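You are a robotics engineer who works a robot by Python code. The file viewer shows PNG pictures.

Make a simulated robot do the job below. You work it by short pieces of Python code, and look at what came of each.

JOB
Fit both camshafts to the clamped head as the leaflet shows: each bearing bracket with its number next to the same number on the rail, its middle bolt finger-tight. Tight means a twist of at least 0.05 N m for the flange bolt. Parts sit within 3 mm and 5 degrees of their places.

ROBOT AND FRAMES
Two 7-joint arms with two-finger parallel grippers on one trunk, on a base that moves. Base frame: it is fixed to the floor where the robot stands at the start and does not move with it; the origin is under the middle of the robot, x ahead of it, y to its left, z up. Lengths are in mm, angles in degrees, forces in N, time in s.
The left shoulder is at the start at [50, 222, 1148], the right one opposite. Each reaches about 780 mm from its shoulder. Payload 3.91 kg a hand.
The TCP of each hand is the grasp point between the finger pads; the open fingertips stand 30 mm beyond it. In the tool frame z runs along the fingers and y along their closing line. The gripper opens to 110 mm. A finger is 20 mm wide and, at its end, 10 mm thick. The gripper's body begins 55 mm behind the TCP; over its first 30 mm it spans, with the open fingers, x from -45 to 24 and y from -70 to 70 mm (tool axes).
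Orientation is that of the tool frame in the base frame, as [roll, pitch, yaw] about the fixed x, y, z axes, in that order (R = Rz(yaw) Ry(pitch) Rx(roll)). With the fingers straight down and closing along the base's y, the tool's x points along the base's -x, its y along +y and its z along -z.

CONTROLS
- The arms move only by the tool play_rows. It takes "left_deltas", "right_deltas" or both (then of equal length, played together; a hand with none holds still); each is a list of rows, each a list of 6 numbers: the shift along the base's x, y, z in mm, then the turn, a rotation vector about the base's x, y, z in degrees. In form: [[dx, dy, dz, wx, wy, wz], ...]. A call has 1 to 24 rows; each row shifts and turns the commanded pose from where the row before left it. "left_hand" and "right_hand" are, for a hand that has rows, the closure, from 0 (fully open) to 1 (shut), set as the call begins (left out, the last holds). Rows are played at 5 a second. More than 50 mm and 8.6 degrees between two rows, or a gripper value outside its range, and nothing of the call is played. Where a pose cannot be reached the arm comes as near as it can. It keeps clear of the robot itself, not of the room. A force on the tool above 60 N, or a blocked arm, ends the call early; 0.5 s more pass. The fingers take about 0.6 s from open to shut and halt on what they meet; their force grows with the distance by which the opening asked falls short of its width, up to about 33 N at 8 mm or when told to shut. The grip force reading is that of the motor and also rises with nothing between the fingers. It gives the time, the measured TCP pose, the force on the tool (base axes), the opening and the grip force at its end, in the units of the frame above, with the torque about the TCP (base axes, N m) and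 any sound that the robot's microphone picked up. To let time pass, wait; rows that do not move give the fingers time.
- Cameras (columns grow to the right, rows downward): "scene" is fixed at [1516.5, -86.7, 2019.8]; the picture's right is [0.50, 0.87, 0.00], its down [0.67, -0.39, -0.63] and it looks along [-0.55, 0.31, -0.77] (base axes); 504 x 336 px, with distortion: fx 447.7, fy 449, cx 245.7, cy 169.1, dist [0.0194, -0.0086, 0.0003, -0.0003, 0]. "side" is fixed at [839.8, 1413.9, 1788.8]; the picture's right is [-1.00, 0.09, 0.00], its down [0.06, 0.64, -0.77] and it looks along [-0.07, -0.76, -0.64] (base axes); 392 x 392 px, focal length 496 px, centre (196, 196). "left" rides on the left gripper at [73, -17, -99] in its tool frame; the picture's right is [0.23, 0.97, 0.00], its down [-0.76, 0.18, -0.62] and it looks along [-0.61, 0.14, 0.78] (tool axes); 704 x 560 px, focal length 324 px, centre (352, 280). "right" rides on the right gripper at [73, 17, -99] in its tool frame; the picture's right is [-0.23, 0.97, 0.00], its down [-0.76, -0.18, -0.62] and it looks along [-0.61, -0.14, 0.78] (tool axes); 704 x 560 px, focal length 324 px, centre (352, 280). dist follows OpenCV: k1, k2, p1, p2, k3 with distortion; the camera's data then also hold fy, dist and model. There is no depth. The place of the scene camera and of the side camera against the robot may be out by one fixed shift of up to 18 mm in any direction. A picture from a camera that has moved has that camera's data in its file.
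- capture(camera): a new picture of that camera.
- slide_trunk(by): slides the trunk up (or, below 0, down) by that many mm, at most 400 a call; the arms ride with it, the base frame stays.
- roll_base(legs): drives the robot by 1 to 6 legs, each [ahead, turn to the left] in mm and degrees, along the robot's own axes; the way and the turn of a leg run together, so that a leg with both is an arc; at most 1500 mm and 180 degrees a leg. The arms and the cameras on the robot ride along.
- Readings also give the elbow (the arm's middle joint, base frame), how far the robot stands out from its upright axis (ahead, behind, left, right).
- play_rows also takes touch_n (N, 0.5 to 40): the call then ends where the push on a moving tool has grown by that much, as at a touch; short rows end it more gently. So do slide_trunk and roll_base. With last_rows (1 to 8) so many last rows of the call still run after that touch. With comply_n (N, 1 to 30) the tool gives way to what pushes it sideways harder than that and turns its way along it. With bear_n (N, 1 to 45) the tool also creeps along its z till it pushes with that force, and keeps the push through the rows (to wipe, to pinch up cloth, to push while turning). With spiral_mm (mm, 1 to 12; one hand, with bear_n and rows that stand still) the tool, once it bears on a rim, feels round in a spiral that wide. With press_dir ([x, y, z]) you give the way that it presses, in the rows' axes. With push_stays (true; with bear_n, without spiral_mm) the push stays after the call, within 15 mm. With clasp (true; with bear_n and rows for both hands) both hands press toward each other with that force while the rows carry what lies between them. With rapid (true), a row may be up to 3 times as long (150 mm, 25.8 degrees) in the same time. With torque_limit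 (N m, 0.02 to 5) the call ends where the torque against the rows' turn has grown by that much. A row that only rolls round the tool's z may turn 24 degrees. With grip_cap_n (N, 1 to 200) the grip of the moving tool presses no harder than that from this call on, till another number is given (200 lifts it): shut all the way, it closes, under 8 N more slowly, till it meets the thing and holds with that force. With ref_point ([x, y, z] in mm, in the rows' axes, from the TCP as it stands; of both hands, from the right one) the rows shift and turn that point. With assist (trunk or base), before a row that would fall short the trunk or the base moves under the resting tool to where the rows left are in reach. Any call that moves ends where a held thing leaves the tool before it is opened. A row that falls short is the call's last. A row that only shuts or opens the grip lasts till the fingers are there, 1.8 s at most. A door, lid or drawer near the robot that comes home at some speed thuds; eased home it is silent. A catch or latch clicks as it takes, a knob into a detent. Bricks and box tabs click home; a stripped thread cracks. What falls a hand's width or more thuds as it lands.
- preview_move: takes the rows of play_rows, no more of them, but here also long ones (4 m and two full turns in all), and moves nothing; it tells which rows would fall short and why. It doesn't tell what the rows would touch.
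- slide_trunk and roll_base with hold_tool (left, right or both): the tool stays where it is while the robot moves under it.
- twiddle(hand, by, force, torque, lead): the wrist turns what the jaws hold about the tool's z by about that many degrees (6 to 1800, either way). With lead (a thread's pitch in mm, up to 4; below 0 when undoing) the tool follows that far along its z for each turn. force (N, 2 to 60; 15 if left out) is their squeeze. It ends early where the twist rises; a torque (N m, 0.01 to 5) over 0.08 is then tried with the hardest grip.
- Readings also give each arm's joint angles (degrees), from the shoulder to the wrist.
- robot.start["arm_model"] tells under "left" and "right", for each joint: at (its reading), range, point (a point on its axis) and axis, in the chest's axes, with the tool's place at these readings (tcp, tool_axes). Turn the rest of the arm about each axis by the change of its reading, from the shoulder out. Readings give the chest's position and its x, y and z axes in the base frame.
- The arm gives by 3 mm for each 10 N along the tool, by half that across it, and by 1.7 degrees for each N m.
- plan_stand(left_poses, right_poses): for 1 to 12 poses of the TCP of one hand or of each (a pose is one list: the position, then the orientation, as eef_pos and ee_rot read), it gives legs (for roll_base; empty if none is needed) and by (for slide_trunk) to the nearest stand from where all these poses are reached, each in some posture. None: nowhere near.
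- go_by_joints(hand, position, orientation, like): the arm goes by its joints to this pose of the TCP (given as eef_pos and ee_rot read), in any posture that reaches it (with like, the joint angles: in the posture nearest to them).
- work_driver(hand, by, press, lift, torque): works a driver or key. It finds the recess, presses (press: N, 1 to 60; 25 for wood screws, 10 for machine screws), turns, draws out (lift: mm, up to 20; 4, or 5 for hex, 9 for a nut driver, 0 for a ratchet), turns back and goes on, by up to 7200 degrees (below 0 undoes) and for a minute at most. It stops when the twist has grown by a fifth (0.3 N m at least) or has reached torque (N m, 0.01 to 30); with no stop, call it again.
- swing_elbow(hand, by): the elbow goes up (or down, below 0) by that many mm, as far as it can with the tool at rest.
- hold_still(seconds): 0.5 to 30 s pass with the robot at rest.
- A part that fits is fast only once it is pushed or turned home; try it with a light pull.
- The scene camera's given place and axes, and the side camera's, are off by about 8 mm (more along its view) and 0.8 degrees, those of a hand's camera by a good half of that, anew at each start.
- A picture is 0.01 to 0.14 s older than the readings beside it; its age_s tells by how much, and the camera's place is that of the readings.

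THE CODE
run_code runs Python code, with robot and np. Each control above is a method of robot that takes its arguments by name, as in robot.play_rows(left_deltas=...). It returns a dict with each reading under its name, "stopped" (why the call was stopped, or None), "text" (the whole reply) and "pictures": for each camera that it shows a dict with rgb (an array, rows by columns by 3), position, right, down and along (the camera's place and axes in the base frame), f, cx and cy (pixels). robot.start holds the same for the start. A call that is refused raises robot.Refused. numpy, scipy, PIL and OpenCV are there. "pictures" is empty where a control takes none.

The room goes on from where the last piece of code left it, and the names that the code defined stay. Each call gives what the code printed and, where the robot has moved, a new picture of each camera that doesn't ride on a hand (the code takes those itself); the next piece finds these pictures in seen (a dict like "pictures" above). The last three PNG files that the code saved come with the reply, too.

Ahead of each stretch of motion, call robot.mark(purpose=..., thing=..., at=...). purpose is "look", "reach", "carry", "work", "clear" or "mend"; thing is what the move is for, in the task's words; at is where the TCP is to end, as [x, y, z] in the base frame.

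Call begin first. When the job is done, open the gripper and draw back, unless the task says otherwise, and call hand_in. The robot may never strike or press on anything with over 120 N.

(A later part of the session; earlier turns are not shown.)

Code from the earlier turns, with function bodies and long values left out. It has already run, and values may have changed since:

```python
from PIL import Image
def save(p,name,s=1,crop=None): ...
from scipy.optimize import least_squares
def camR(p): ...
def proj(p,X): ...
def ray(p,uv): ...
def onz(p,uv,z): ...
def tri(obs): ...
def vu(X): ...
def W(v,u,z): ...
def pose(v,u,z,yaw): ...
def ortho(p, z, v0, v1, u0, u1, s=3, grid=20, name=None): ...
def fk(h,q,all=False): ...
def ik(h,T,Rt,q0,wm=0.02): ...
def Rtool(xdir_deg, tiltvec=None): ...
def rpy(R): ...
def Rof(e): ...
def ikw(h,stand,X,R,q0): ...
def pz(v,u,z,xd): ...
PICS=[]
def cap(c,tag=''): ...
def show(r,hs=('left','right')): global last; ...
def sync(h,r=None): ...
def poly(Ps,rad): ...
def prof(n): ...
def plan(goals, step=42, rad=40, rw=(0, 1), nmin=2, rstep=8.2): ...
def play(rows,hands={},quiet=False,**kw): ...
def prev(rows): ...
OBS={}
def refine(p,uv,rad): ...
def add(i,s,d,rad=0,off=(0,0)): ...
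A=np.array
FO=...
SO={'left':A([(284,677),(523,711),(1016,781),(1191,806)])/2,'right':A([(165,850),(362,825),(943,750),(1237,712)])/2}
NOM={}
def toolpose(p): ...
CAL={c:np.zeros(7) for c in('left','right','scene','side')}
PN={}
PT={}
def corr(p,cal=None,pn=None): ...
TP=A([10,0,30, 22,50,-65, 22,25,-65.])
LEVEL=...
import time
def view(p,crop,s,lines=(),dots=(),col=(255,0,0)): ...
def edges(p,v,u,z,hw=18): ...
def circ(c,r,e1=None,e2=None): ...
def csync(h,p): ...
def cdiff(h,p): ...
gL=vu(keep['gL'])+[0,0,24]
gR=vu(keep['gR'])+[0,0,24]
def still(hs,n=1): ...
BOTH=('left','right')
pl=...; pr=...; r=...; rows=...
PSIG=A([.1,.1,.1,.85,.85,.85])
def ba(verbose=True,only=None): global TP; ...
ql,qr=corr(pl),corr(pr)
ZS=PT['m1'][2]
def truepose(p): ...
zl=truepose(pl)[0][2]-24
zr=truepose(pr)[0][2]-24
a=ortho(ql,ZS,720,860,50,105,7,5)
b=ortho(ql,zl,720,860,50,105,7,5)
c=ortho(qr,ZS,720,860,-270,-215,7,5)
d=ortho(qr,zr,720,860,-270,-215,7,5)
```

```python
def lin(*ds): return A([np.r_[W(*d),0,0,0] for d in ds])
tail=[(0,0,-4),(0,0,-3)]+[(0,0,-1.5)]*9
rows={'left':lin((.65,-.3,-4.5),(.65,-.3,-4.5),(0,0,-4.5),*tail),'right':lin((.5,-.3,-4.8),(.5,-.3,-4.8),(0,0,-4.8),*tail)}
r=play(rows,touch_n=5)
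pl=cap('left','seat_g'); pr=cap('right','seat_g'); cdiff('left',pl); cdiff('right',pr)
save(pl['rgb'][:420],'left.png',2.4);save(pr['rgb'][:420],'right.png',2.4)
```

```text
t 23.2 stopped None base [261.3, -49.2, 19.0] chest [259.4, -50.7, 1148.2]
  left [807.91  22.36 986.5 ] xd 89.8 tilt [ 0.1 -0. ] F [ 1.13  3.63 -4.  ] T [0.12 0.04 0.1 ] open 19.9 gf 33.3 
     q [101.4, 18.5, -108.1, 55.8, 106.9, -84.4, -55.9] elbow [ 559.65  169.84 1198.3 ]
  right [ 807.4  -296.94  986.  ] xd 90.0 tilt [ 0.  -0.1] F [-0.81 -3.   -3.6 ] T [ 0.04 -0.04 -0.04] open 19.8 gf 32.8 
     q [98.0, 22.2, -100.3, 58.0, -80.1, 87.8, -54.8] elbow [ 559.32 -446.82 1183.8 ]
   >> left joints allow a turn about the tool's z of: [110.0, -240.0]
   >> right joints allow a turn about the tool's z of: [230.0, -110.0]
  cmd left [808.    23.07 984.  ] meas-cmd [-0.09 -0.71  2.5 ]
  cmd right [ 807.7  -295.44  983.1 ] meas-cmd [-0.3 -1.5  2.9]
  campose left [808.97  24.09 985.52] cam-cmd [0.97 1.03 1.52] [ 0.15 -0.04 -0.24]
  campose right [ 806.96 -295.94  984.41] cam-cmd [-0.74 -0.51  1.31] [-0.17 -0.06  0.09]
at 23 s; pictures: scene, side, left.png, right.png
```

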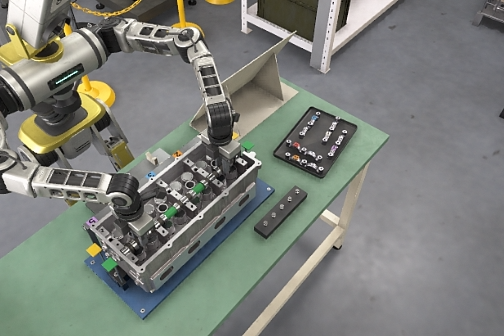

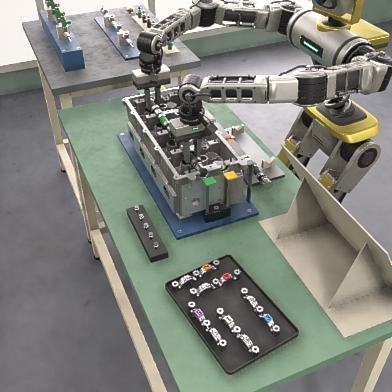

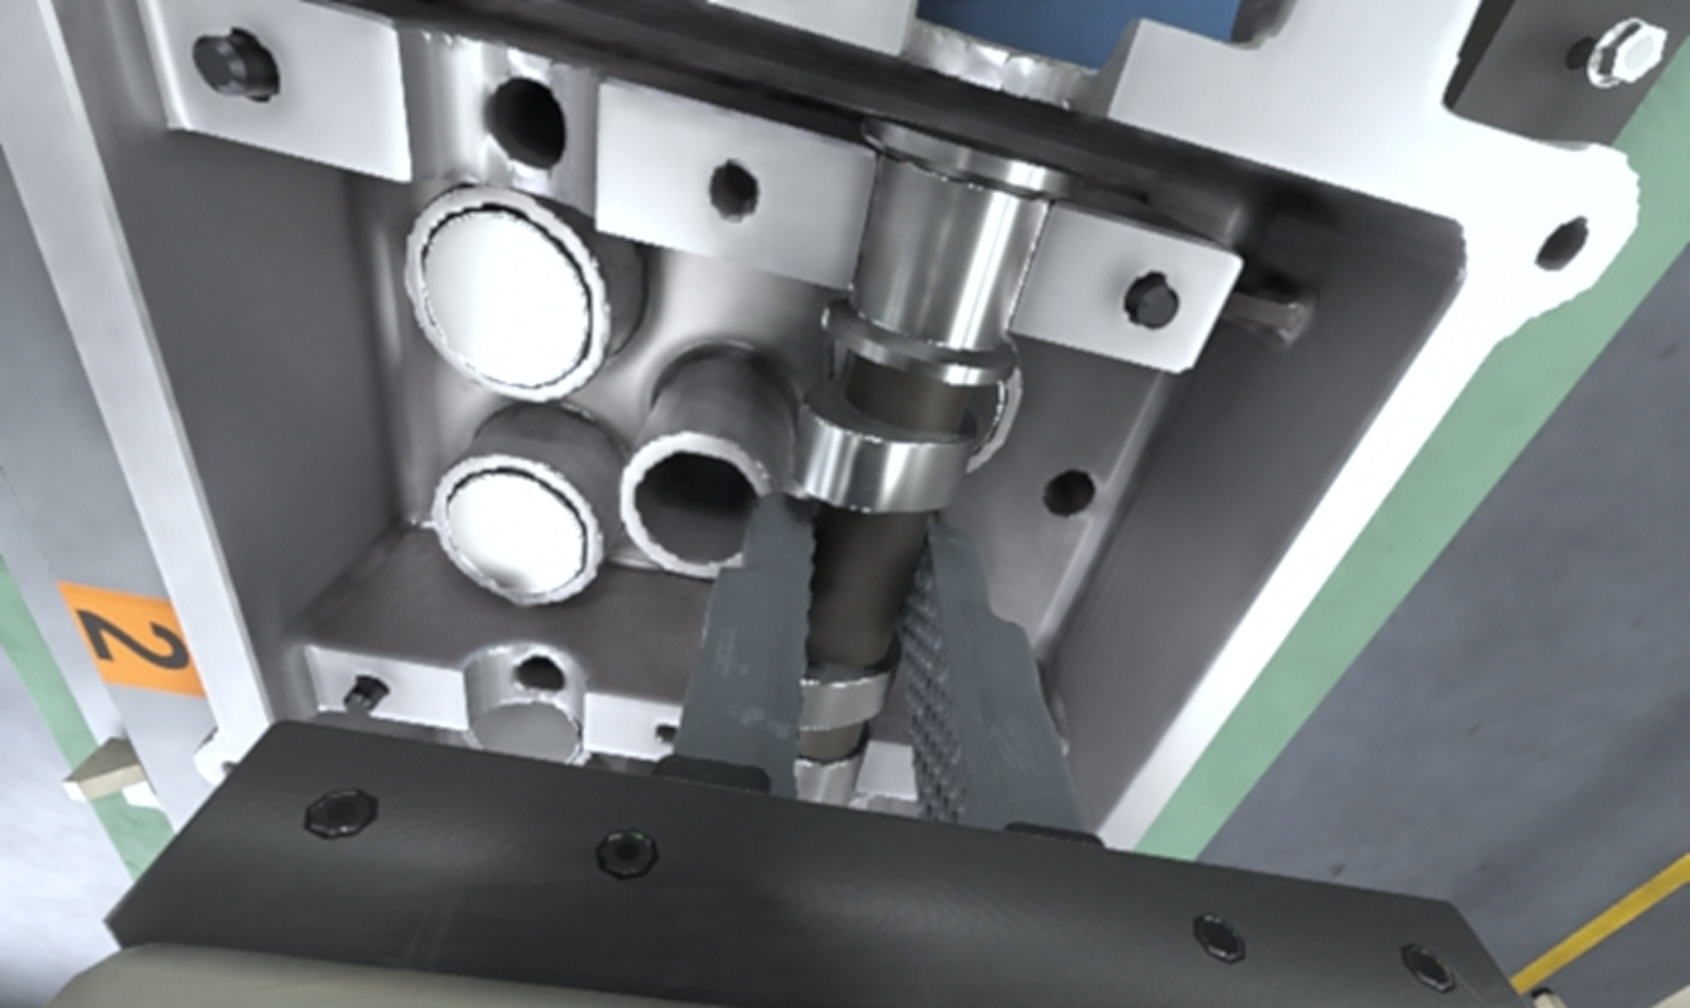

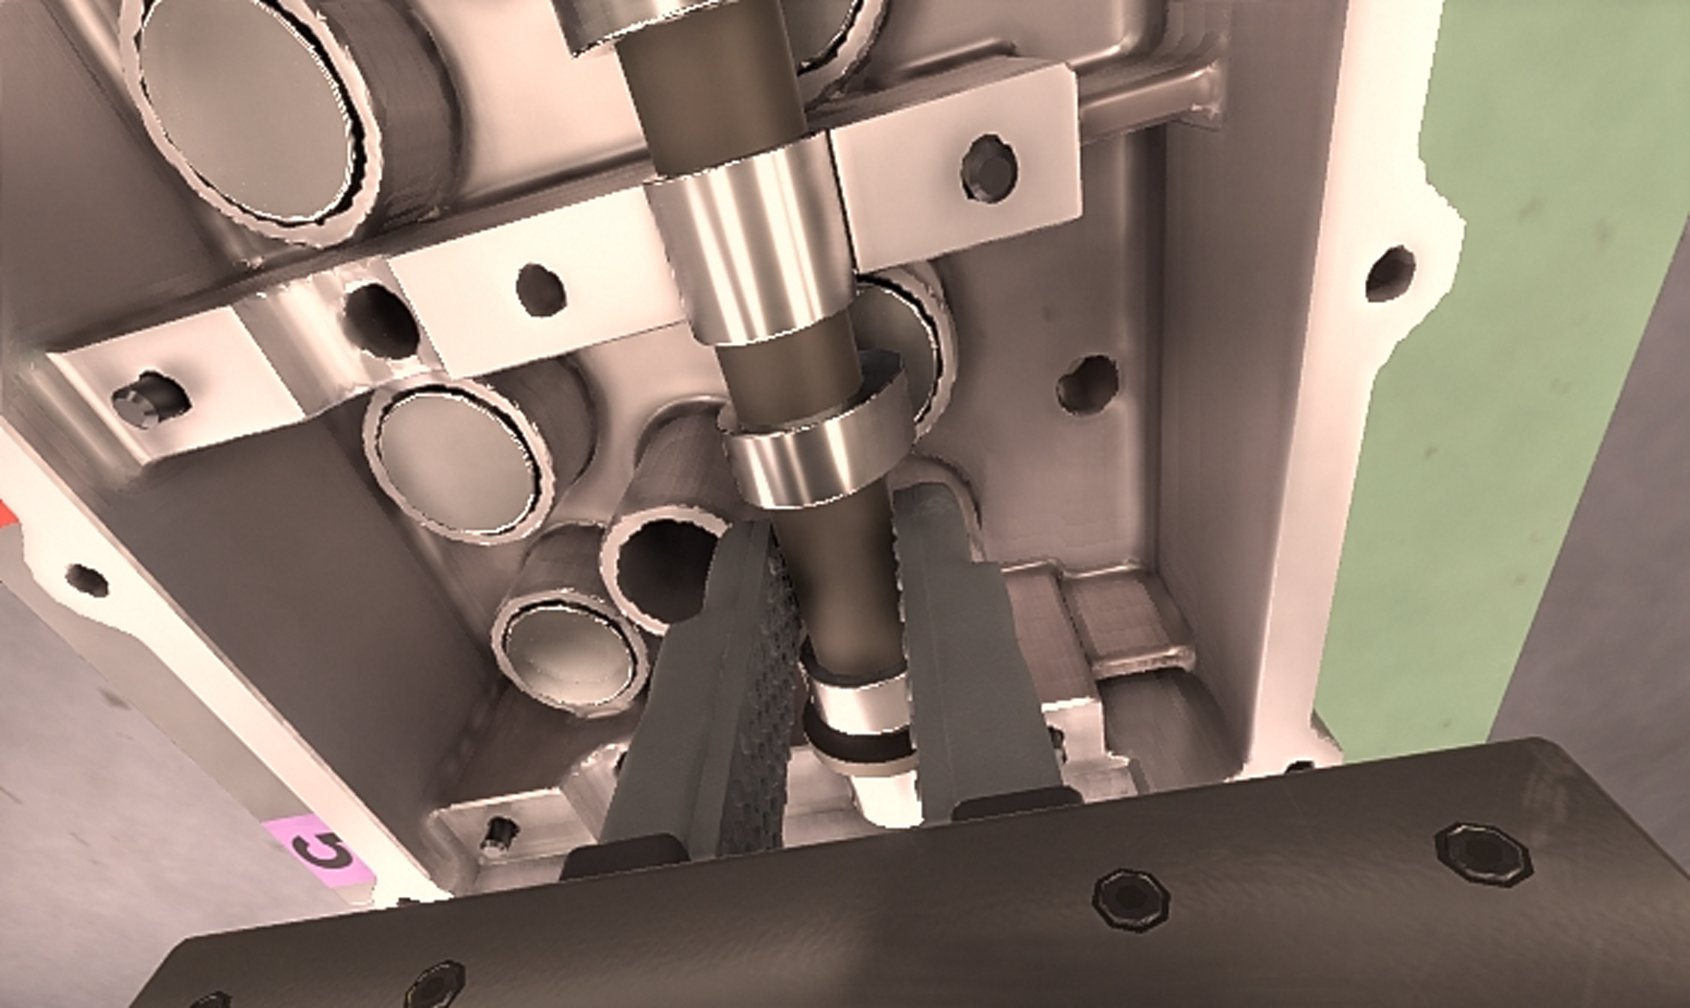

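```python
add(pl['id'],2.4,{'m1':(734,189),'rF1':(1562,243)}); add(pr['id'],2.4,{'m4':(541,290),'rF4':(1390,274),'rN4':(87,580)})
robot.mark(purpose='clear',thing='green camshaft',at=list(W(808,23,1040)))
r=play(still(BOTH),{'left':32,'right':32})
pl=cap('left','rel_g'); pr=cap('right','rel_g')
save(np.hstack([pl['rgb'][:380,130:600],pr['rgb'][:380,130:600]]),'a.png',2)
yL=A([587.4,24.2,868]); yR=A([586.9,-294.5,868])
robot.mark(purpose='reach',thing='yellow camshaft',at=list(W(*yL)))
rows=plan({'left':([(808,23,1055),(587.4,24.2,1055),yL+[0,0,50]],None),'right':([(807.7,-295.4,1055),(586.9,-294.5,1055),yR+[0,0,50]],None)},step=38,rad=45)
if 'every row' in prev(rows)['text']:
    r=play(rows)
    pl=cap('left','pre_y'); pr=cap('right','pre_y'); cdiff('left',pl); cdiff('right',pr)
    save(np.hstack([pl['rgb'],pr['rgb']]),'b.png',1.3)
    print(edges(corr(pl),587.5,24,844,14),edges(corr(pr),587.5,-295,844,14))
```

```text
t 25.2 stopped None base [261.3, -49.2, 19.0] chest [258.9, -51.5, 1148.7]
  left [808.02  23.91 986.3 ] xd 89.8 tilt [-0.  0.] F [ 0.25 -0.82  0.3 ] T [-0.   -0.01  0.  ] open 32.1 gf 0.0 
     q [101.1, 18.3, -107.9, 55.3, 106.9, -84.7, -56.2] elbow [ 561.38  167.14 1197.8 ]
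  right [ 807.74 -297.16  986.  ] xd 90.0 tilt [-0.1 -0.2] F [-0.76 -0.38  0.7 ] T [0.02 0.03 0.  ] open 32.1 gf 0.0 
     q [97.8, 21.9, -100.3, 57.2, -80.0, 88.0, -55.2] elbow [ 559.48 -445.39 1185.6 ]
   >> left_mean force: [0.18, -0.1, -1.45]
   >> right_mean force: [0.09, -0.14, -0.9]
   >> left joints allow a turn about the tool's z of: [110.0, -240.0]
   >> right joints allow a turn about the tool's z of: [230.0, -110.0]
  cmd left [808.    23.07 984.  ] meas-cmd [0.02 0.84 2.3 ]
  cmd right [ 807.7  -295.44  983.1 ] meas-cmd [ 0.04 -1.73  2.9 ]
13 rows: every row is in reach
t 28.3 stopped None base [261.3, -49.2, 19.0] chest [258.8, -51.6, 1148.8]
  left [585.76  23.15 916.8 ] xd 89.6 tilt [0.2 0.1] F [-0.98 -0.09 -0.3 ] T [-0.04 -0.01  0.01] open 32.1 gf 0.0 
     q [105.3, 43.2, -116.1, 122.1, 91.2, -71.1, -14.5] elbow [ 498.6   282.98 1198.6 ]
  right [ 586.01 -294.83  917.6 ] xd 90.1 tilt [-0.1 -0.2] F [-0.29 -0.54 -0.9 ] T [-0.01  0.01 -0.01] open 32.1 gf 0.0 
     q [96.6, 48.0, -106.0, 122.7, -92.3, 78.5, -15.4] elbow [ 492.32 -556.39 1168.2 ]
   >> left joints allow a turn about the tool's z of: [150.0, -180.0]
   >> right joints allow a turn about the tool's z of: [180.0, -150.0]
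  cmd left [587.4  24.2 918. ] meas-cmd [-1.64 -1.05 -1.2 ]
  cmd right [ 586.9 -294.5  918. ] meas-cmd [-0.89 -0.33 -0.4 ]
  campose left [585.93  24.7  918.82] cam-cmd [-1.47  0.5   0.82] [ 0.05 -0.28 -0.26]
  campose right [ 586.08 -294.8   918.12] cam-cmd [-0.82 -0.3   0.12] [-0.24  0.03  0.15]
(np.float64(588.03), np.float64(0.123), np.float64(19.82)) (np.float64(587.06), np.float64(-0.096), np.float64(19.87))
at 28 s; pictures: scene, side, a.png, b.png
```

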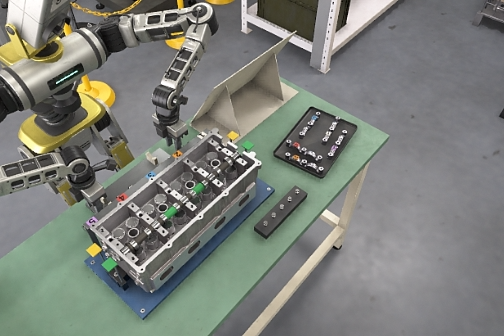

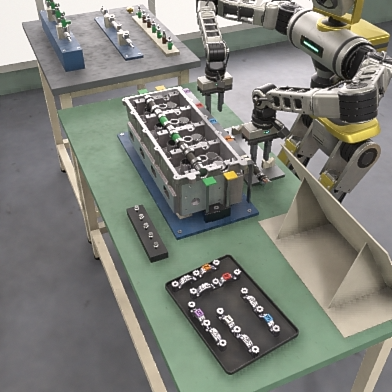

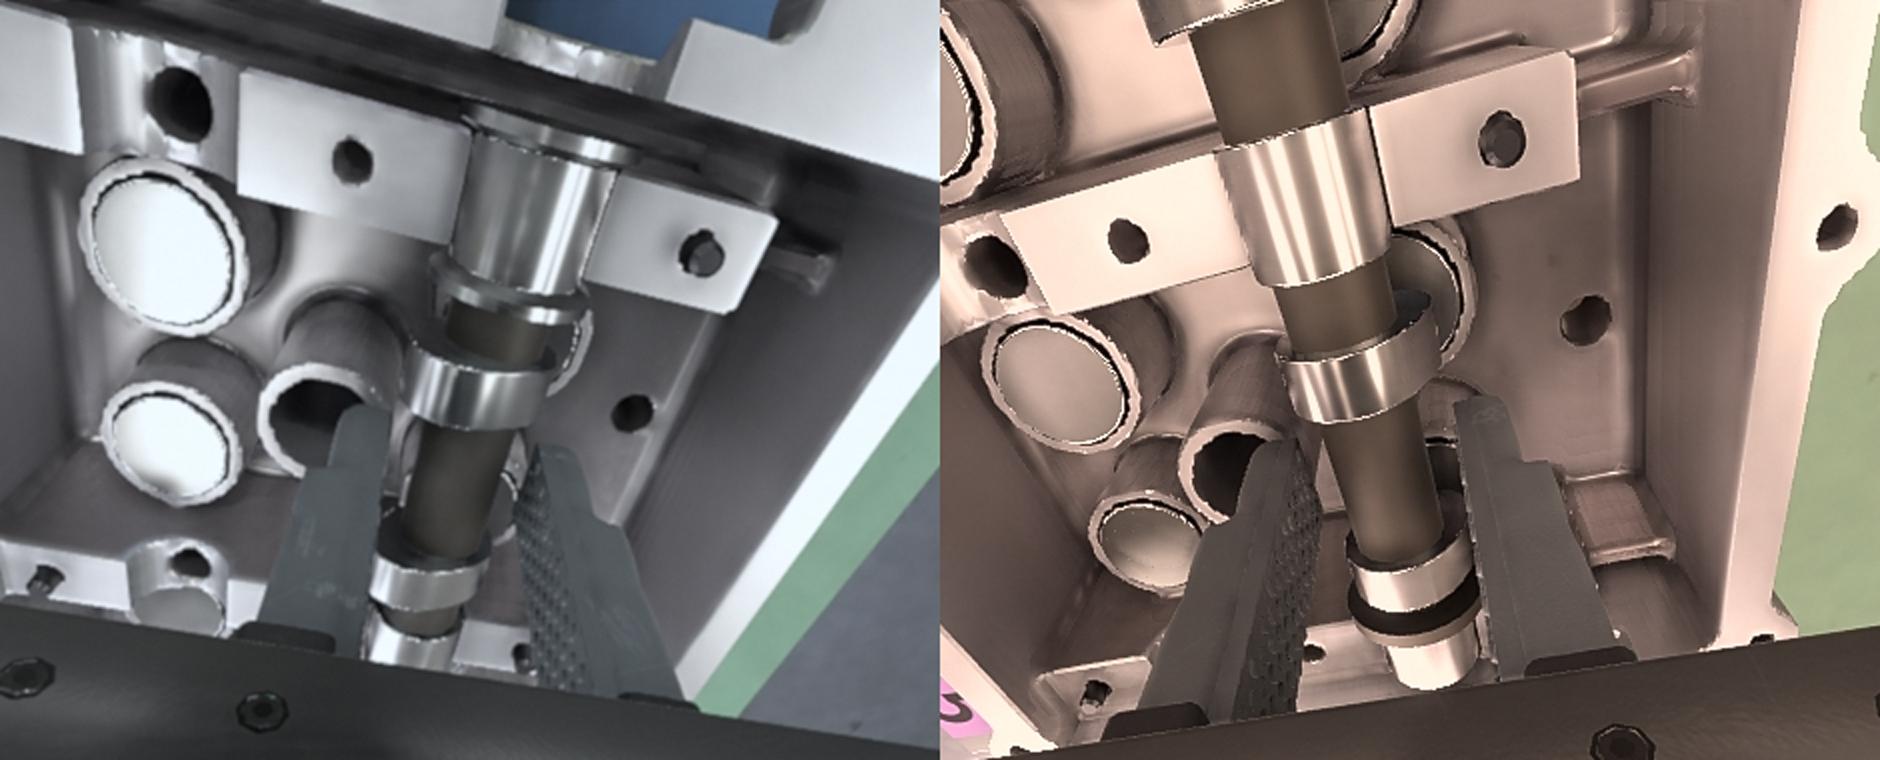

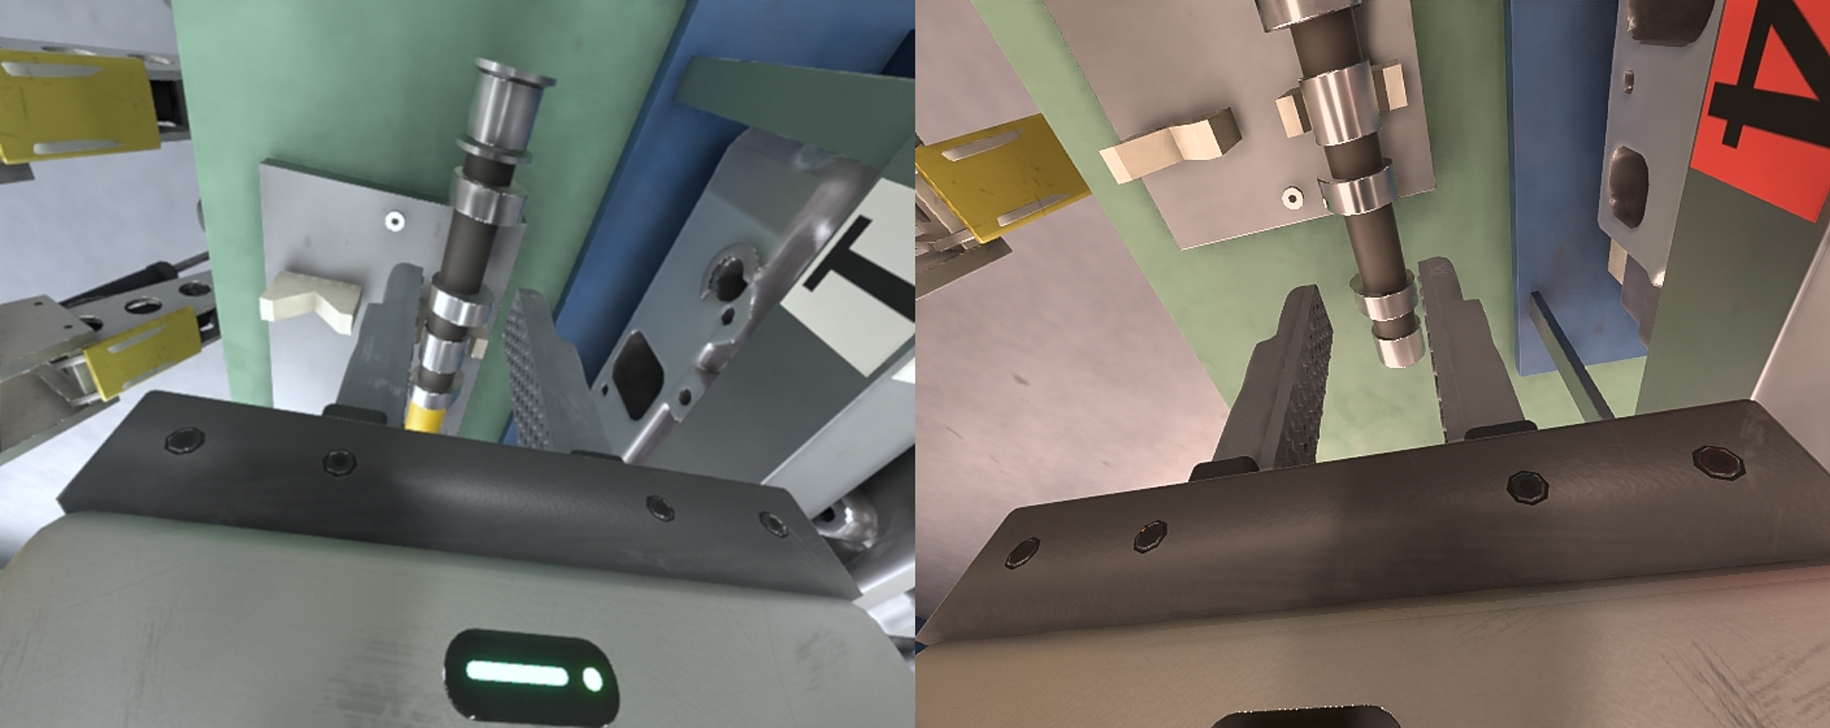

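```python
add(pl['id'],1.3,{'p+':(395,221)},3); add(pr['id'],1.3,{'p-':(1293-915.2,198)},3)
yL=A([588.2,24.0,867.5]); yR=A([587.2,-294.5,867.5])
r=play(plan({'left':([yL],None),'right':([yR],None)},step=15),touch_n=6)
if not r['stopped']:
    r=play(still(BOTH),{'left':0,'right':0})
pl=cap('left','grip_y'); pr=cap('right','grip_y'); cdiff('left',pl); cdiff('right',pr)
save(np.hstack([pl['rgb'][:380,130:600],pr['rgb'][:380,130:600]]),'a.png',2)
```

```text
t 30.8 stopped None base [261.3, -49.2, 19.0] chest [258.8, -51.5, 1149.0]
  left [588.29  21.87 865.8 ] xd 89.6 tilt [0.2 0.1] F [ 0.03 -0.22  0.2 ] T [0.01 0.05 0.01] open 32.1 gf 0.2 
     q [98.5, 41.2, -118.9, 119.0, 83.9, -66.6, -13.2] elbow [ 507.94  273.47 1172.3 ]
  right [ 588.13 -294.81  869.2 ] xd 90.1 tilt [-0.1 -0.2] F [-0.91  1.05  0.5 ] T [-0.03  0.01  0.  ] open 32.1 gf 0.2 
     q [91.3, 46.5, -110.3, 120.1, -99.2, 73.1, -14.9] elbow [ 498.2  -556.49 1145.9 ]
   >> left joints allow a turn about the tool's z of: [160.0, -180.0]
   >> right joints allow a turn about the tool's z of: [190.0, -150.0]
  cmd left [588.2  24.  867.5] meas-cmd [ 0.09 -2.13 -1.7 ]
  cmd right [ 587.2 -294.5  867.5] meas-cmd [ 0.93 -0.31  1.7 ]
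t 31.4 stopped None base [261.2, -49.2, 19.0] chest [258.7, -51.6, 1149.0]
  left [587.44  23.1  867.3 ] xd 89.6 tilt [0.1 0.1] F [-1.33 -0.18  0.1 ] T [0.   0.04 0.01] open 20.2 gf 33.3 
     q [98.5, 41.2, -118.9, 119.1, 84.0, -66.7, -13.1] elbow [ 507.94  273.47 1172.3 ]
  right [ 587.82 -294.81  868.8 ] xd 90.1 tilt [-0.1 -0.2] F [-0.53  0.6  -1.  ] T [-0.06  0.03 -0.02] open 20.0 gf 33.2 
     q [91.3, 46.5, -110.3, 120.1, -99.2, 73.1, -14.9] elbow [ 498.2  -556.49 1145.9 ]
   >> left_mean force: [-0.93, -0.41, 0.4]
   >> right_mean force: [0.07, 0.53, 0.09]
   >> left joints allow a turn about the tool's z of: [160.0, -180.0]
   >> right joints allow a turn about the tool's z of: [190.0, -150.0]
  cmd left [588.2  24.  867.5] meas-cmd [-0.76 -0.9  -0.2 ]
  cmd right [ 587.2 -294.5  867.5] meas-cmd [ 0.62 -0.31  1.3 ]
  campose left [587.29  23.91 868.18] cam-cmd [-0.91 -0.09  0.68] [ 0.18 -0.02 -0.22]
  campose right [ 587.41 -295.47  867.52] cam-cmd [ 0.21 -0.97  0.02] [-0.23  0.07  0.12]
at 31 s; pictures: scene, side, a.png
```

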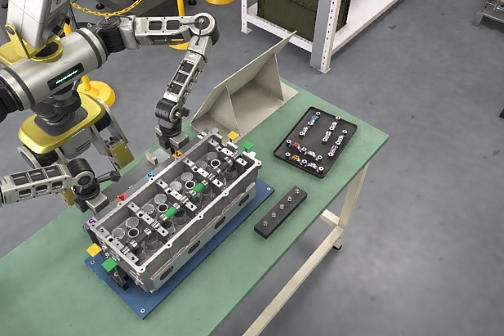

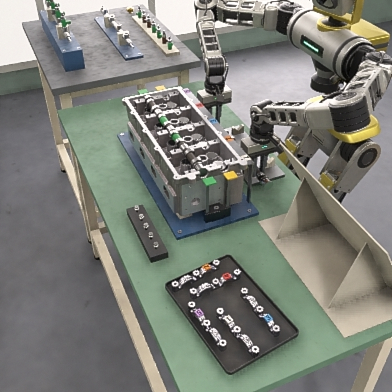

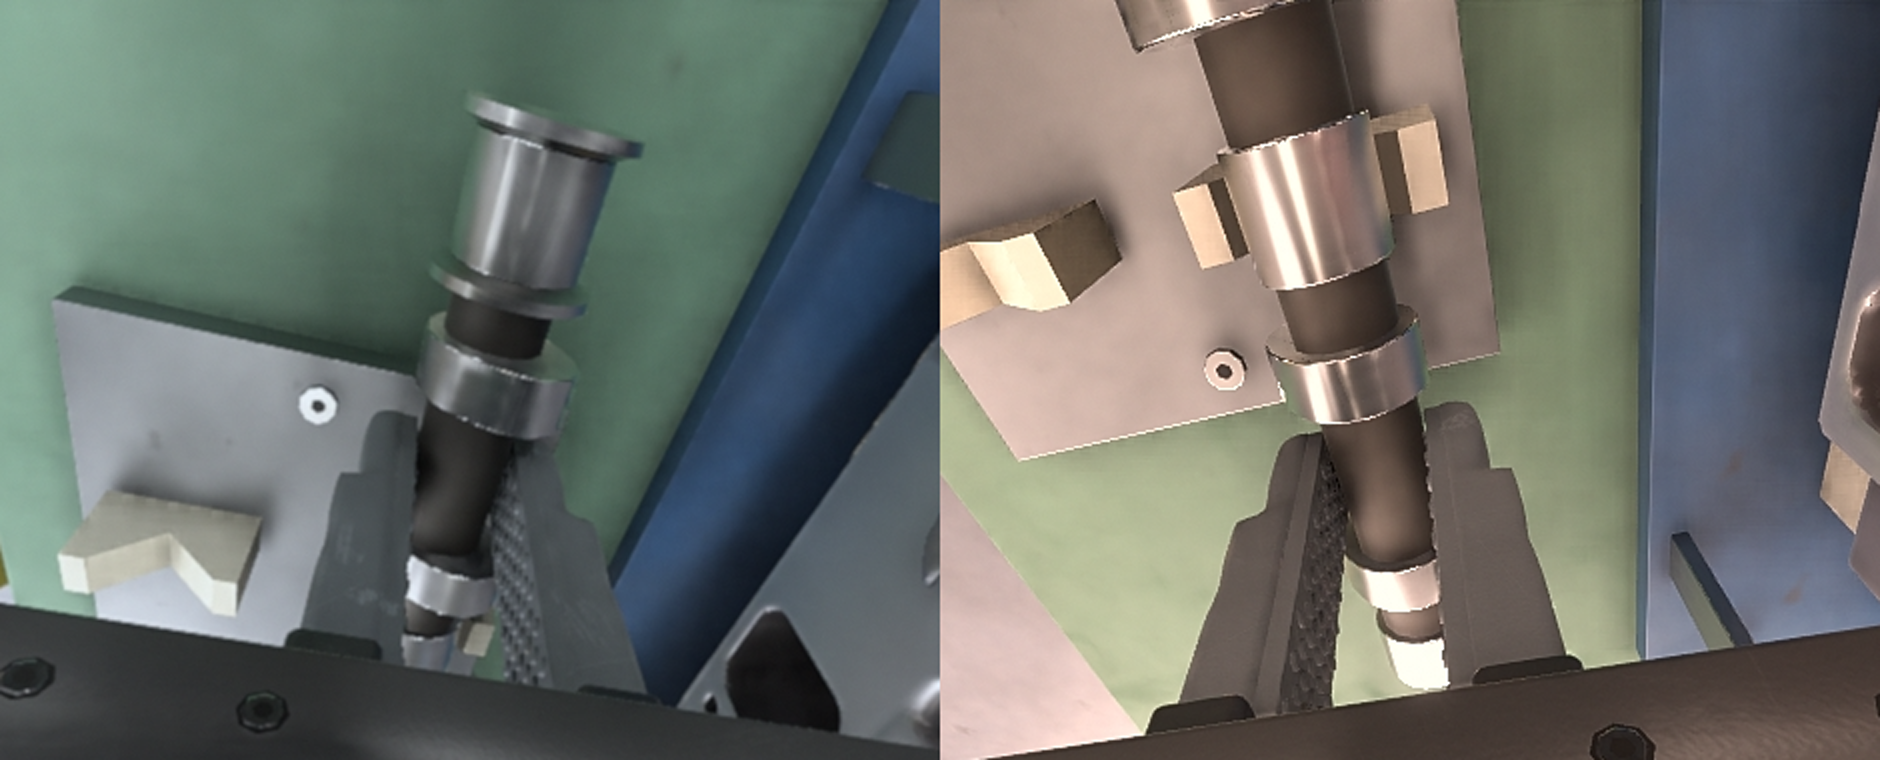

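```python
add(pl['id'],2,{'p+':(318,405)},3,(130,0)); add(pr['id'],2,{'p-':(1224-940,371)},5,(130,0))
robot.mark(purpose='carry',thing='yellow camshaft',at=list(W(745.2,23,985)))
rows=plan({'left':([(586,24,1052),(745.2,23,1052),(745.2,23,1012)],None),'right':([(585,-294.5,1052),(744.9,-295.5,1052),(744.9,-295.5,1012)],None)},step=30,rad=50)
if 'every row' in prev(rows)['text']:
    r=play(rows)
    pl=cap('left','over_y'); pr=cap('right','over_y'); cdiff('left',pl); cdiff('right',pr)
    def locate(p,keys,rad_mm=4.0,store=True):
        # find known dark holes near their predicted places and fit this picture's small pose error
        q=corr(p); ob={}
        for k in keys:
            uv=proj(q,PT[k])[0]; d=(PT[k]-q['position'])@q['along']; rp=rad_mm*q['f']/d
            if not(5<uv[0]<699 and 5<uv[1]<400): continue
            ob[k]=refine(p,refine(p,uv,rp*1.5),rp*1.25)
        X=A([PT[k] for k in ob]); uv=A(list(ob.values()))
        s=least_squares(lambda n:np.r_[(proj(corr(p,None,n),X)-uv).ravel()/.45,n/PSIG],np.zeros(6),loss='soft_l1',f_scale=2)
        PN[p['id']]=s.x; e=proj(corr(p),X)-uv
        if store:
            for k,ee in zip(ob,e):
                if np.abs(ee).max()<1.6: OBS[p['id'],k]=ob[k]
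        print('  locate',p['id'],vu(truepose(p)[0]),{k:ee.round(1).tolist() for k,ee in zip(ob,e)}); return corr(p)
    ql=locate(pl,['m1','rN1','rN2']); qr=locate(pr,['m4','rN4','rF4'])
    zl=truepose(pl)[0][2]-24; zr=truepose(pr)[0][2]-24
    a=ortho(ql,ZS,700,840,50,105,7,5); b=ortho(ql,zl,700,840,50,105,7,5); c=ortho(qr,ZS,700,840,-270,-215,7,5); d=ortho(qr,zr,700,840,-270,-215,7,5)
    Image.fromarray(np.hstack([a,b,c,d])).save('a.png')
```

```text
14 rows: every row is in reach
t 34.7 stopped None base [261.3, -49.2, 19.0] chest [259.2, -51.4, 1147.8]
  left [ 746.22   23.25 1010.3 ] xd 89.7 tilt [ 0.2 -0.1] F [ 0.06 -0.44 -8.  ] T [-0.06 -0.05  0.08] open 20.2 gf 33.0 
     q [107.7, 29.0, -107.7, 79.7, 106.7, -84.0, -43.2] elbow [ 534.85  219.02 1224.  ]
  right [ 746.02 -296.37 1012.4 ] xd 90.2 tilt [-0.1 -0. ] F [-1.14 -0.56 -6.7 ] T [ 0.15  0.06 -0.09] open 20.0 gf 32.6 
     q [102.4, 32.5, -98.9, 80.6, -79.4, 89.6, -42.5] elbow [ 535.15 -497.43 1199.7 ]
   >> left joints allow a turn about the tool's z of: [130.0, -230.0]
   >> right joints allow a turn about the tool's z of: [230.0, -130.0]
  cmd left [ 745.2   23.  1012. ] meas-cmd [ 1.02  0.25 -1.7 ]
  cmd right [ 744.9 -295.5 1012. ] meas-cmd [ 1.12 -0.87  0.4 ]
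  campose left [ 745.29   23.29 1012.34] cam-cmd [0.09 0.29 0.34] [-0.09 -0.09 -0.18]
  campose right [ 744.66 -295.29 1012.24] cam-cmd [-0.24  0.21  0.24] [-0.01  0.1   0.05]
  locate 27 [ 745.06   23.11 1010.71] {'m1': [-0.2, 0.0], 'rN2': [0.2, -0.1]}
  locate 28 [ 745.7  -295.63 1012.39] {'m4': [-0.0, -0.2], 'rN4': [0.1, 0.2]}
at 35 s; pictures: scene, side, a.png
```

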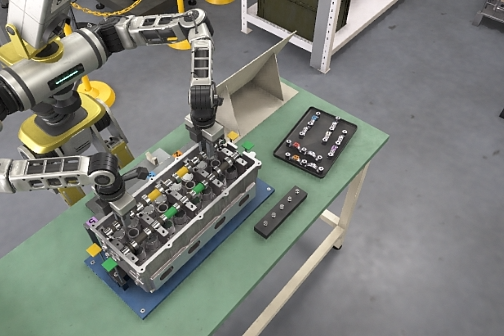

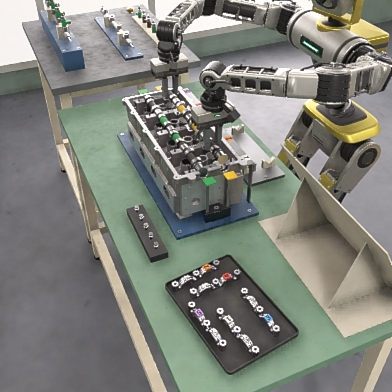

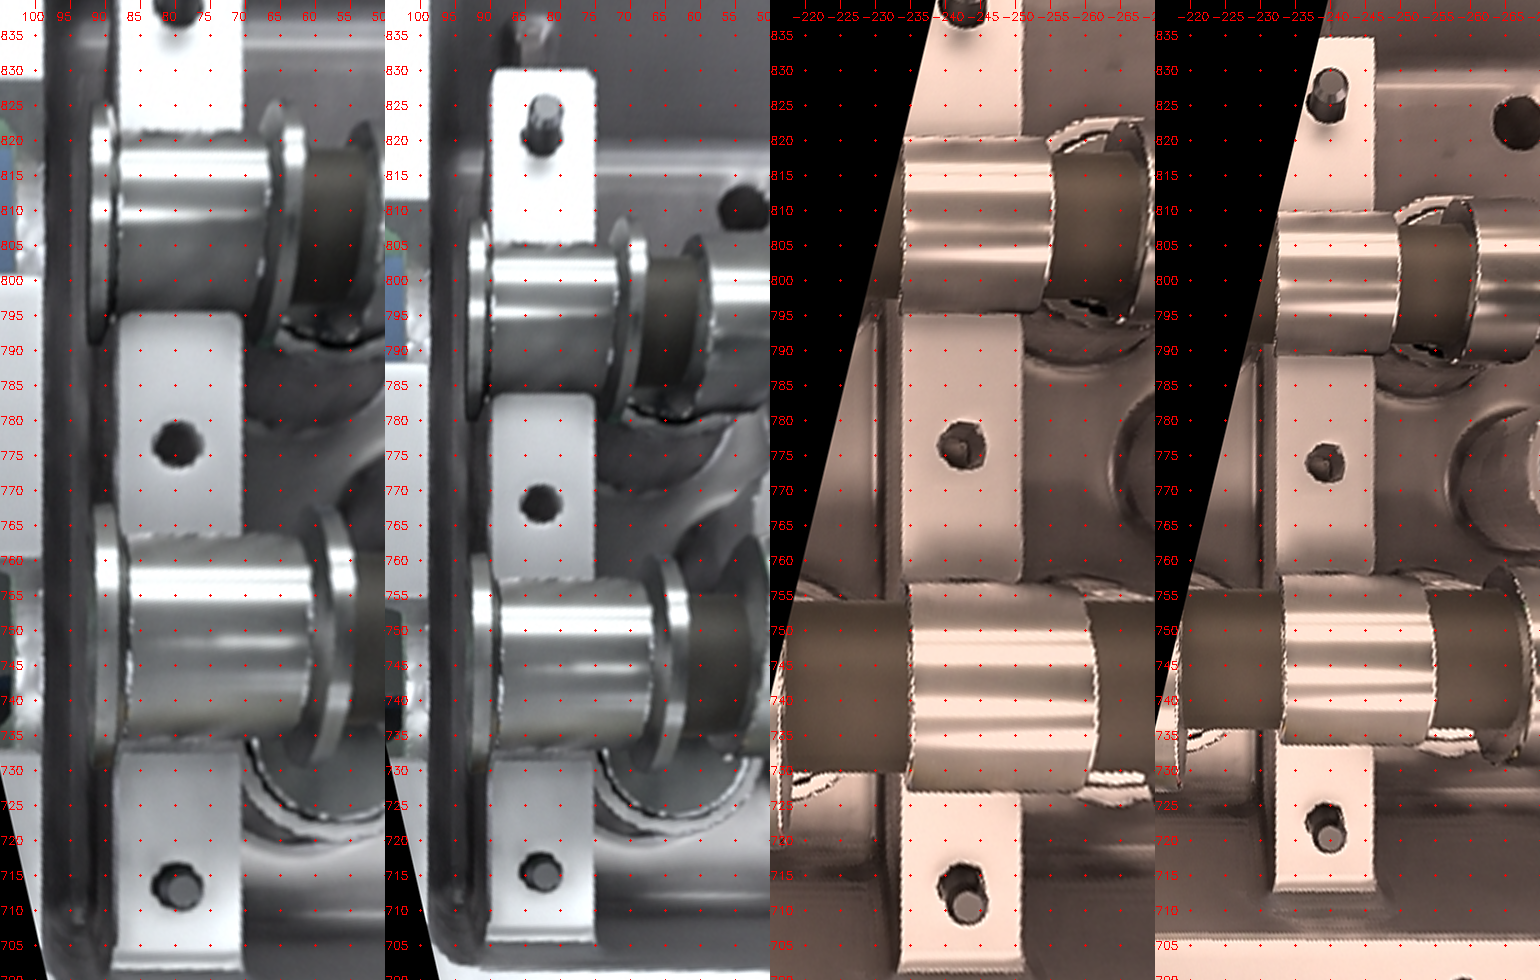

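```python
tail=[(0,0,-4.5),(0,0,-4),(0,0,-3)]+[(0,0,-1.5)]*5
rows={'left':lin((0,0,-4.8),(0,0,-4.8),*tail),'right':lin((-.3,0,-5),(-.3,0,-5),*tail)}
r=play(rows,touch_n=6)
pl=cap('left','seat_y'); pr=cap('right','seat_y')
ql=locate(pl,['m1']); qr=locate(pr,['m4','rN4'])
save(pl['rgb'][:420],'left.png',2.4);save(pr['rgb'][:420],'right.png',2.4)
```

```text
t 36.8 stopped None base [261.3, -49.3, 19.0] chest [258.8, -51.9, 1149.1]
  left [745.61  21.13 986.4 ] xd 89.7 tilt [0.3 0.2] F [ 1.42 -0.8  -2.4 ] T [-0.04 -0.01  0.  ] open 20.2 gf 33.0 
     q [104.9, 29.0, -108.2, 80.2, 104.6, -81.6, -42.6] elbow [ 538.19  222.64 1210.8 ]
  right [ 745.8  -296.71  987.5 ] xd 90.1 tilt [0.3 0. ] F [-2.24  1.5  -1.7 ] T [ 0.08 -0.03 -0.14] open 20.0 gf 33.1 
     q [99.8, 32.9, -99.9, 81.5, -81.4, 86.8, -42.0] elbow [ 536.6  -498.45 1191.8 ]
   >> left joints allow a turn about the tool's z of: [130.0, -230.0]
   >> right joints allow a turn about the tool's z of: [220.0, -130.0]
  cmd left [745.2  23.  983.4] meas-cmd [ 0.41 -1.87  3.  ]
  cmd right [ 744.3 -295.5  983. ] meas-cmd [ 1.5  -1.21  4.5 ]
  locate 29 [745.11  22.12 985.6 ] {'m1': [-0.1, -0.0]}
  locate 30 [ 744.71 -296.44  986.73] {'m4': [0.2, 0.0], 'rN4': [-0.1, 0.0]}
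at 37 s; pictures: scene, side, left.png, right.png
```

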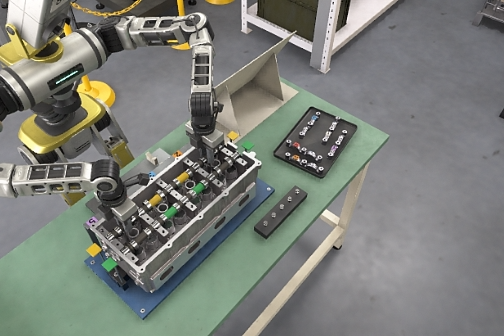

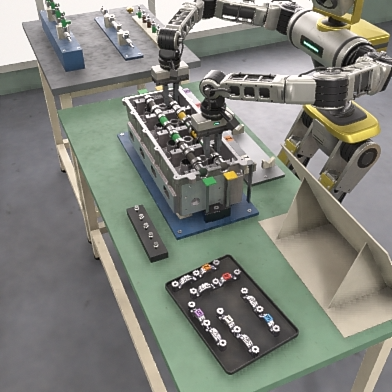

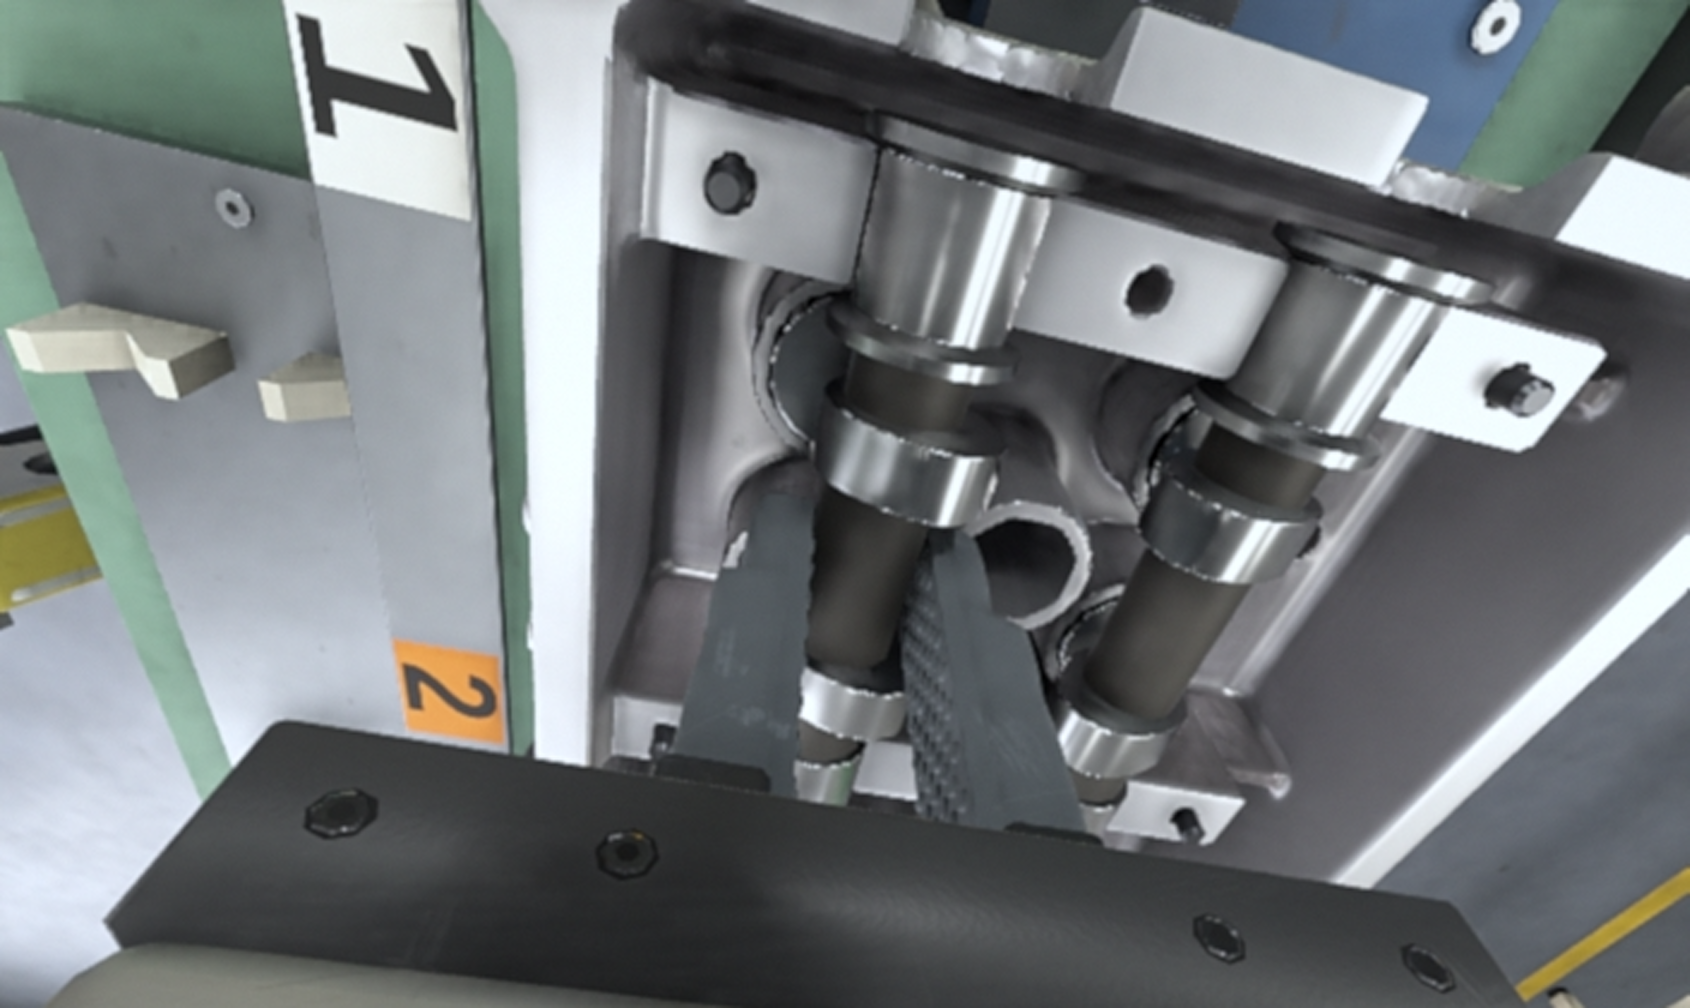

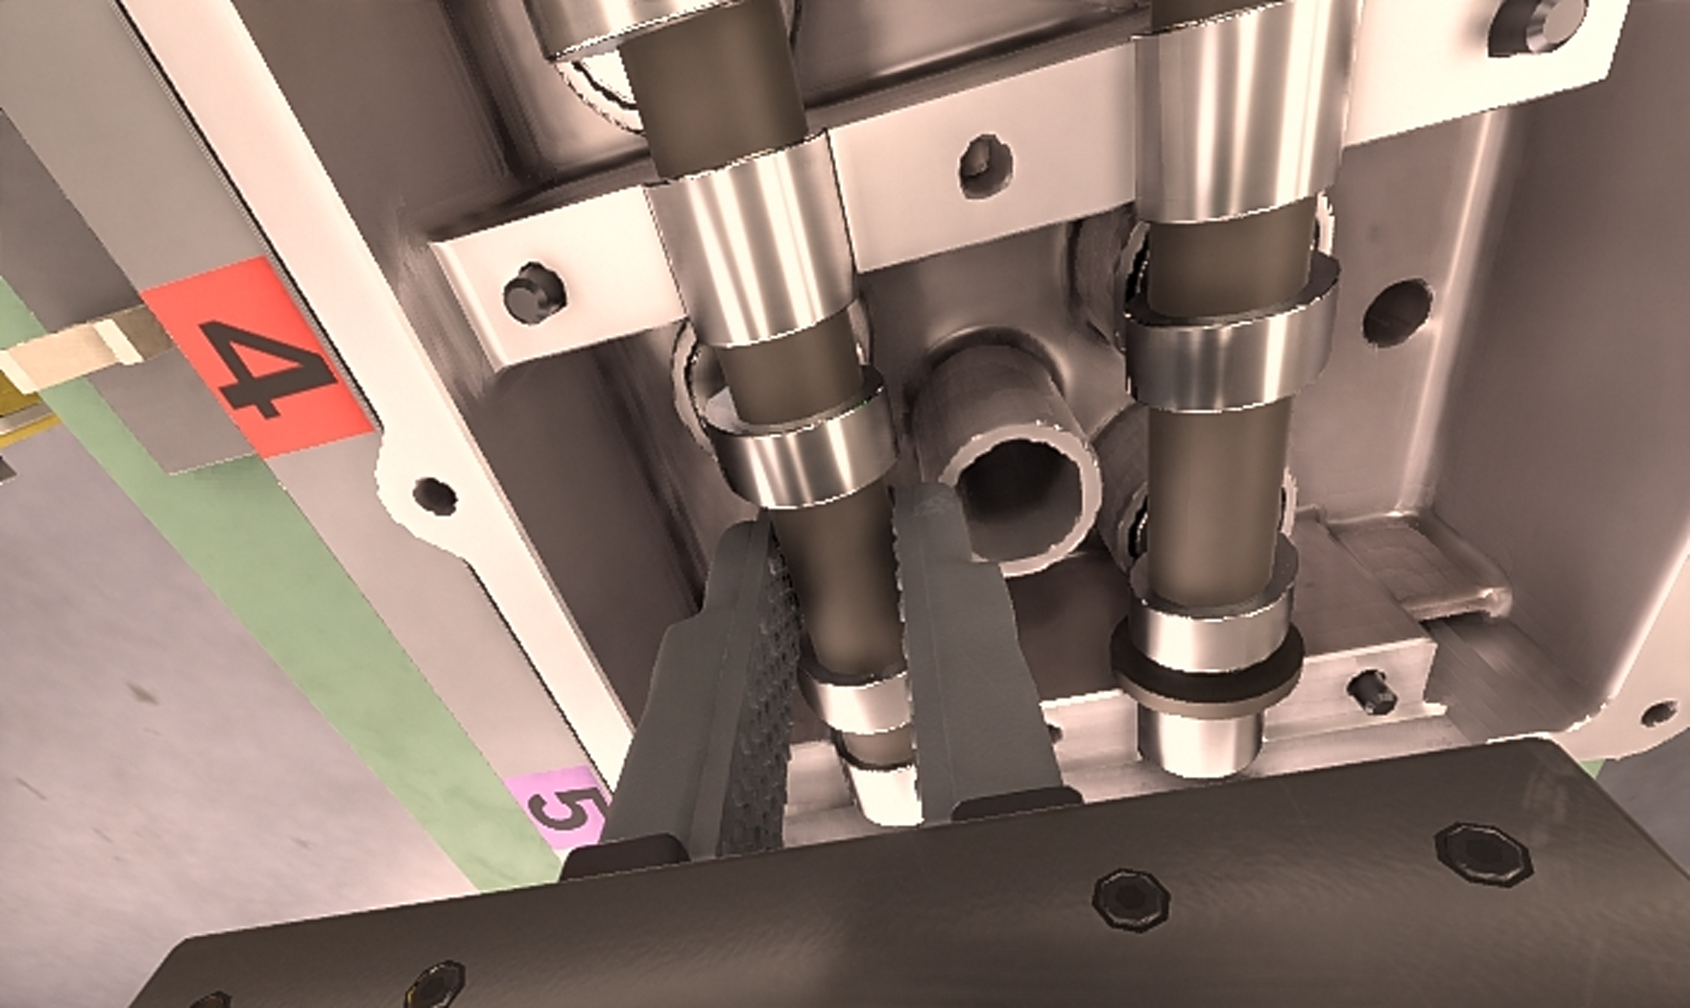

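```python
sc={'3':[(546,162),(491,233),(432,304)],'1':[(595,347),(641,268),(685,194)],'5':[(634,449),(684,370),(732,292)],'4':[(341,361),(447,414),(557,470)],'2':[(334,451),(450,499),(568,549)]}
sd={'3':[(965,1148),(908,1081),(854,1016)],'1':[(769,1087),(830,1153),(894,1222)],'5':[(670,1064),(723,1130),(780,1199)],'4':[(830,950),(754,984),(676,1017)],'2':[(757,917),(686,954),(612,993)]}
for n in sc:
    add(9,7,{'k'+n+e:uv for e,uv in zip('LME',sc[n])},0,(240,90)); add(10,3.5,{'k'+n+e:uv for e,uv in zip('LME',sd[n])})
add(9,3,{'b2':(868,597),'b3':(845,620),'b4':(821,645)}); add(10,3.5,{'b2':(528,822),'b3':(511,790),'b4':(494,758)})
add(29,2.4,{'p+':(234,208),'s++':(1496,26)},2.5)
LEVEL[-1]=['b%d'%i for i in range(1,6)]; LEVEL.append(['k'+n+e for n in sc for e in 'LE']); LEVEL.append(['k'+n+'M' for n in sc])
t0=time.time(); ba(False); print(time.time()-t0)
BR={}
for n in '12345':
    L,M,E=[vu(PT['k'+n+e]) for e in 'LME']; a=np.degrees(np.arctan2(*(L-E)[[1,0]])); BR[n]=((L+M+E)/3,a); print(n,L,M,E,round(a,1),np.linalg.norm(L-E).round(1))
for k in ['b%d'%i for i in range(1,6)]+['m%d'%i for i in range(1,6)]: print(k,vu(PT[k]))
print('edge',vu(onz(corr(PICS[9]),A((1167,407))/3,803)),vu(onz(corr(PICS[9]),A((630,1000))/3,803)))
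ps=[pz(*BR[n][0][:2],845,BR[n][1]) for n in '135']+[pz(776,-346,z,180) for z in(1000,1050)]+[pz(981,21,860,180),pz(981,180,860,180)]
print(robot.plan_stand(right_poses=ps)['text'])
```

```text
2.1190855503082275
1 [916.77 435.99 825.24] [903.13 498.47 824.8 ] [890.09 559.83 825.17] -77.8 126.7
2 [858.3  294.53 825.17] [920.39 306.2  824.83] [982.54 317.99 825.22] -169.3 126.4
3 [821.22 530.71 825.21] [828.94 468.92 824.77] [836.35 405.87 825.25] 96.9 125.8
4 [823.99 344.93 825.18] [887.07 350.8  824.77] [949.77 355.94 825.21] -175.0 126.3
5 [970.04 391.68 825.25] [959.15 453.95 824.74] [947.94 515.94 825.14] -79.9 126.2
b1 [981.38 182.23 835.75]
b2 [981.46 141.65 835.7 ]
b3 [981.37 102.41 835.71]
b4 [981.61  61.67 835.73]
b5 [982.16  21.27 835.92]
m1 [776.74  79.9  961.22]
m2 [776.32 -27.22 961.18]
m3 [ 776.22 -135.35  961.15]
m4 [ 776.01 -242.38  961.06]
m5 [ 775.34 -345.96  961.11]
edge [1073.05  624.55  803.  ] [1073.36 -321.03  803.  ]
legs: None
by: None
at 37 s; pictures: scene, side
```

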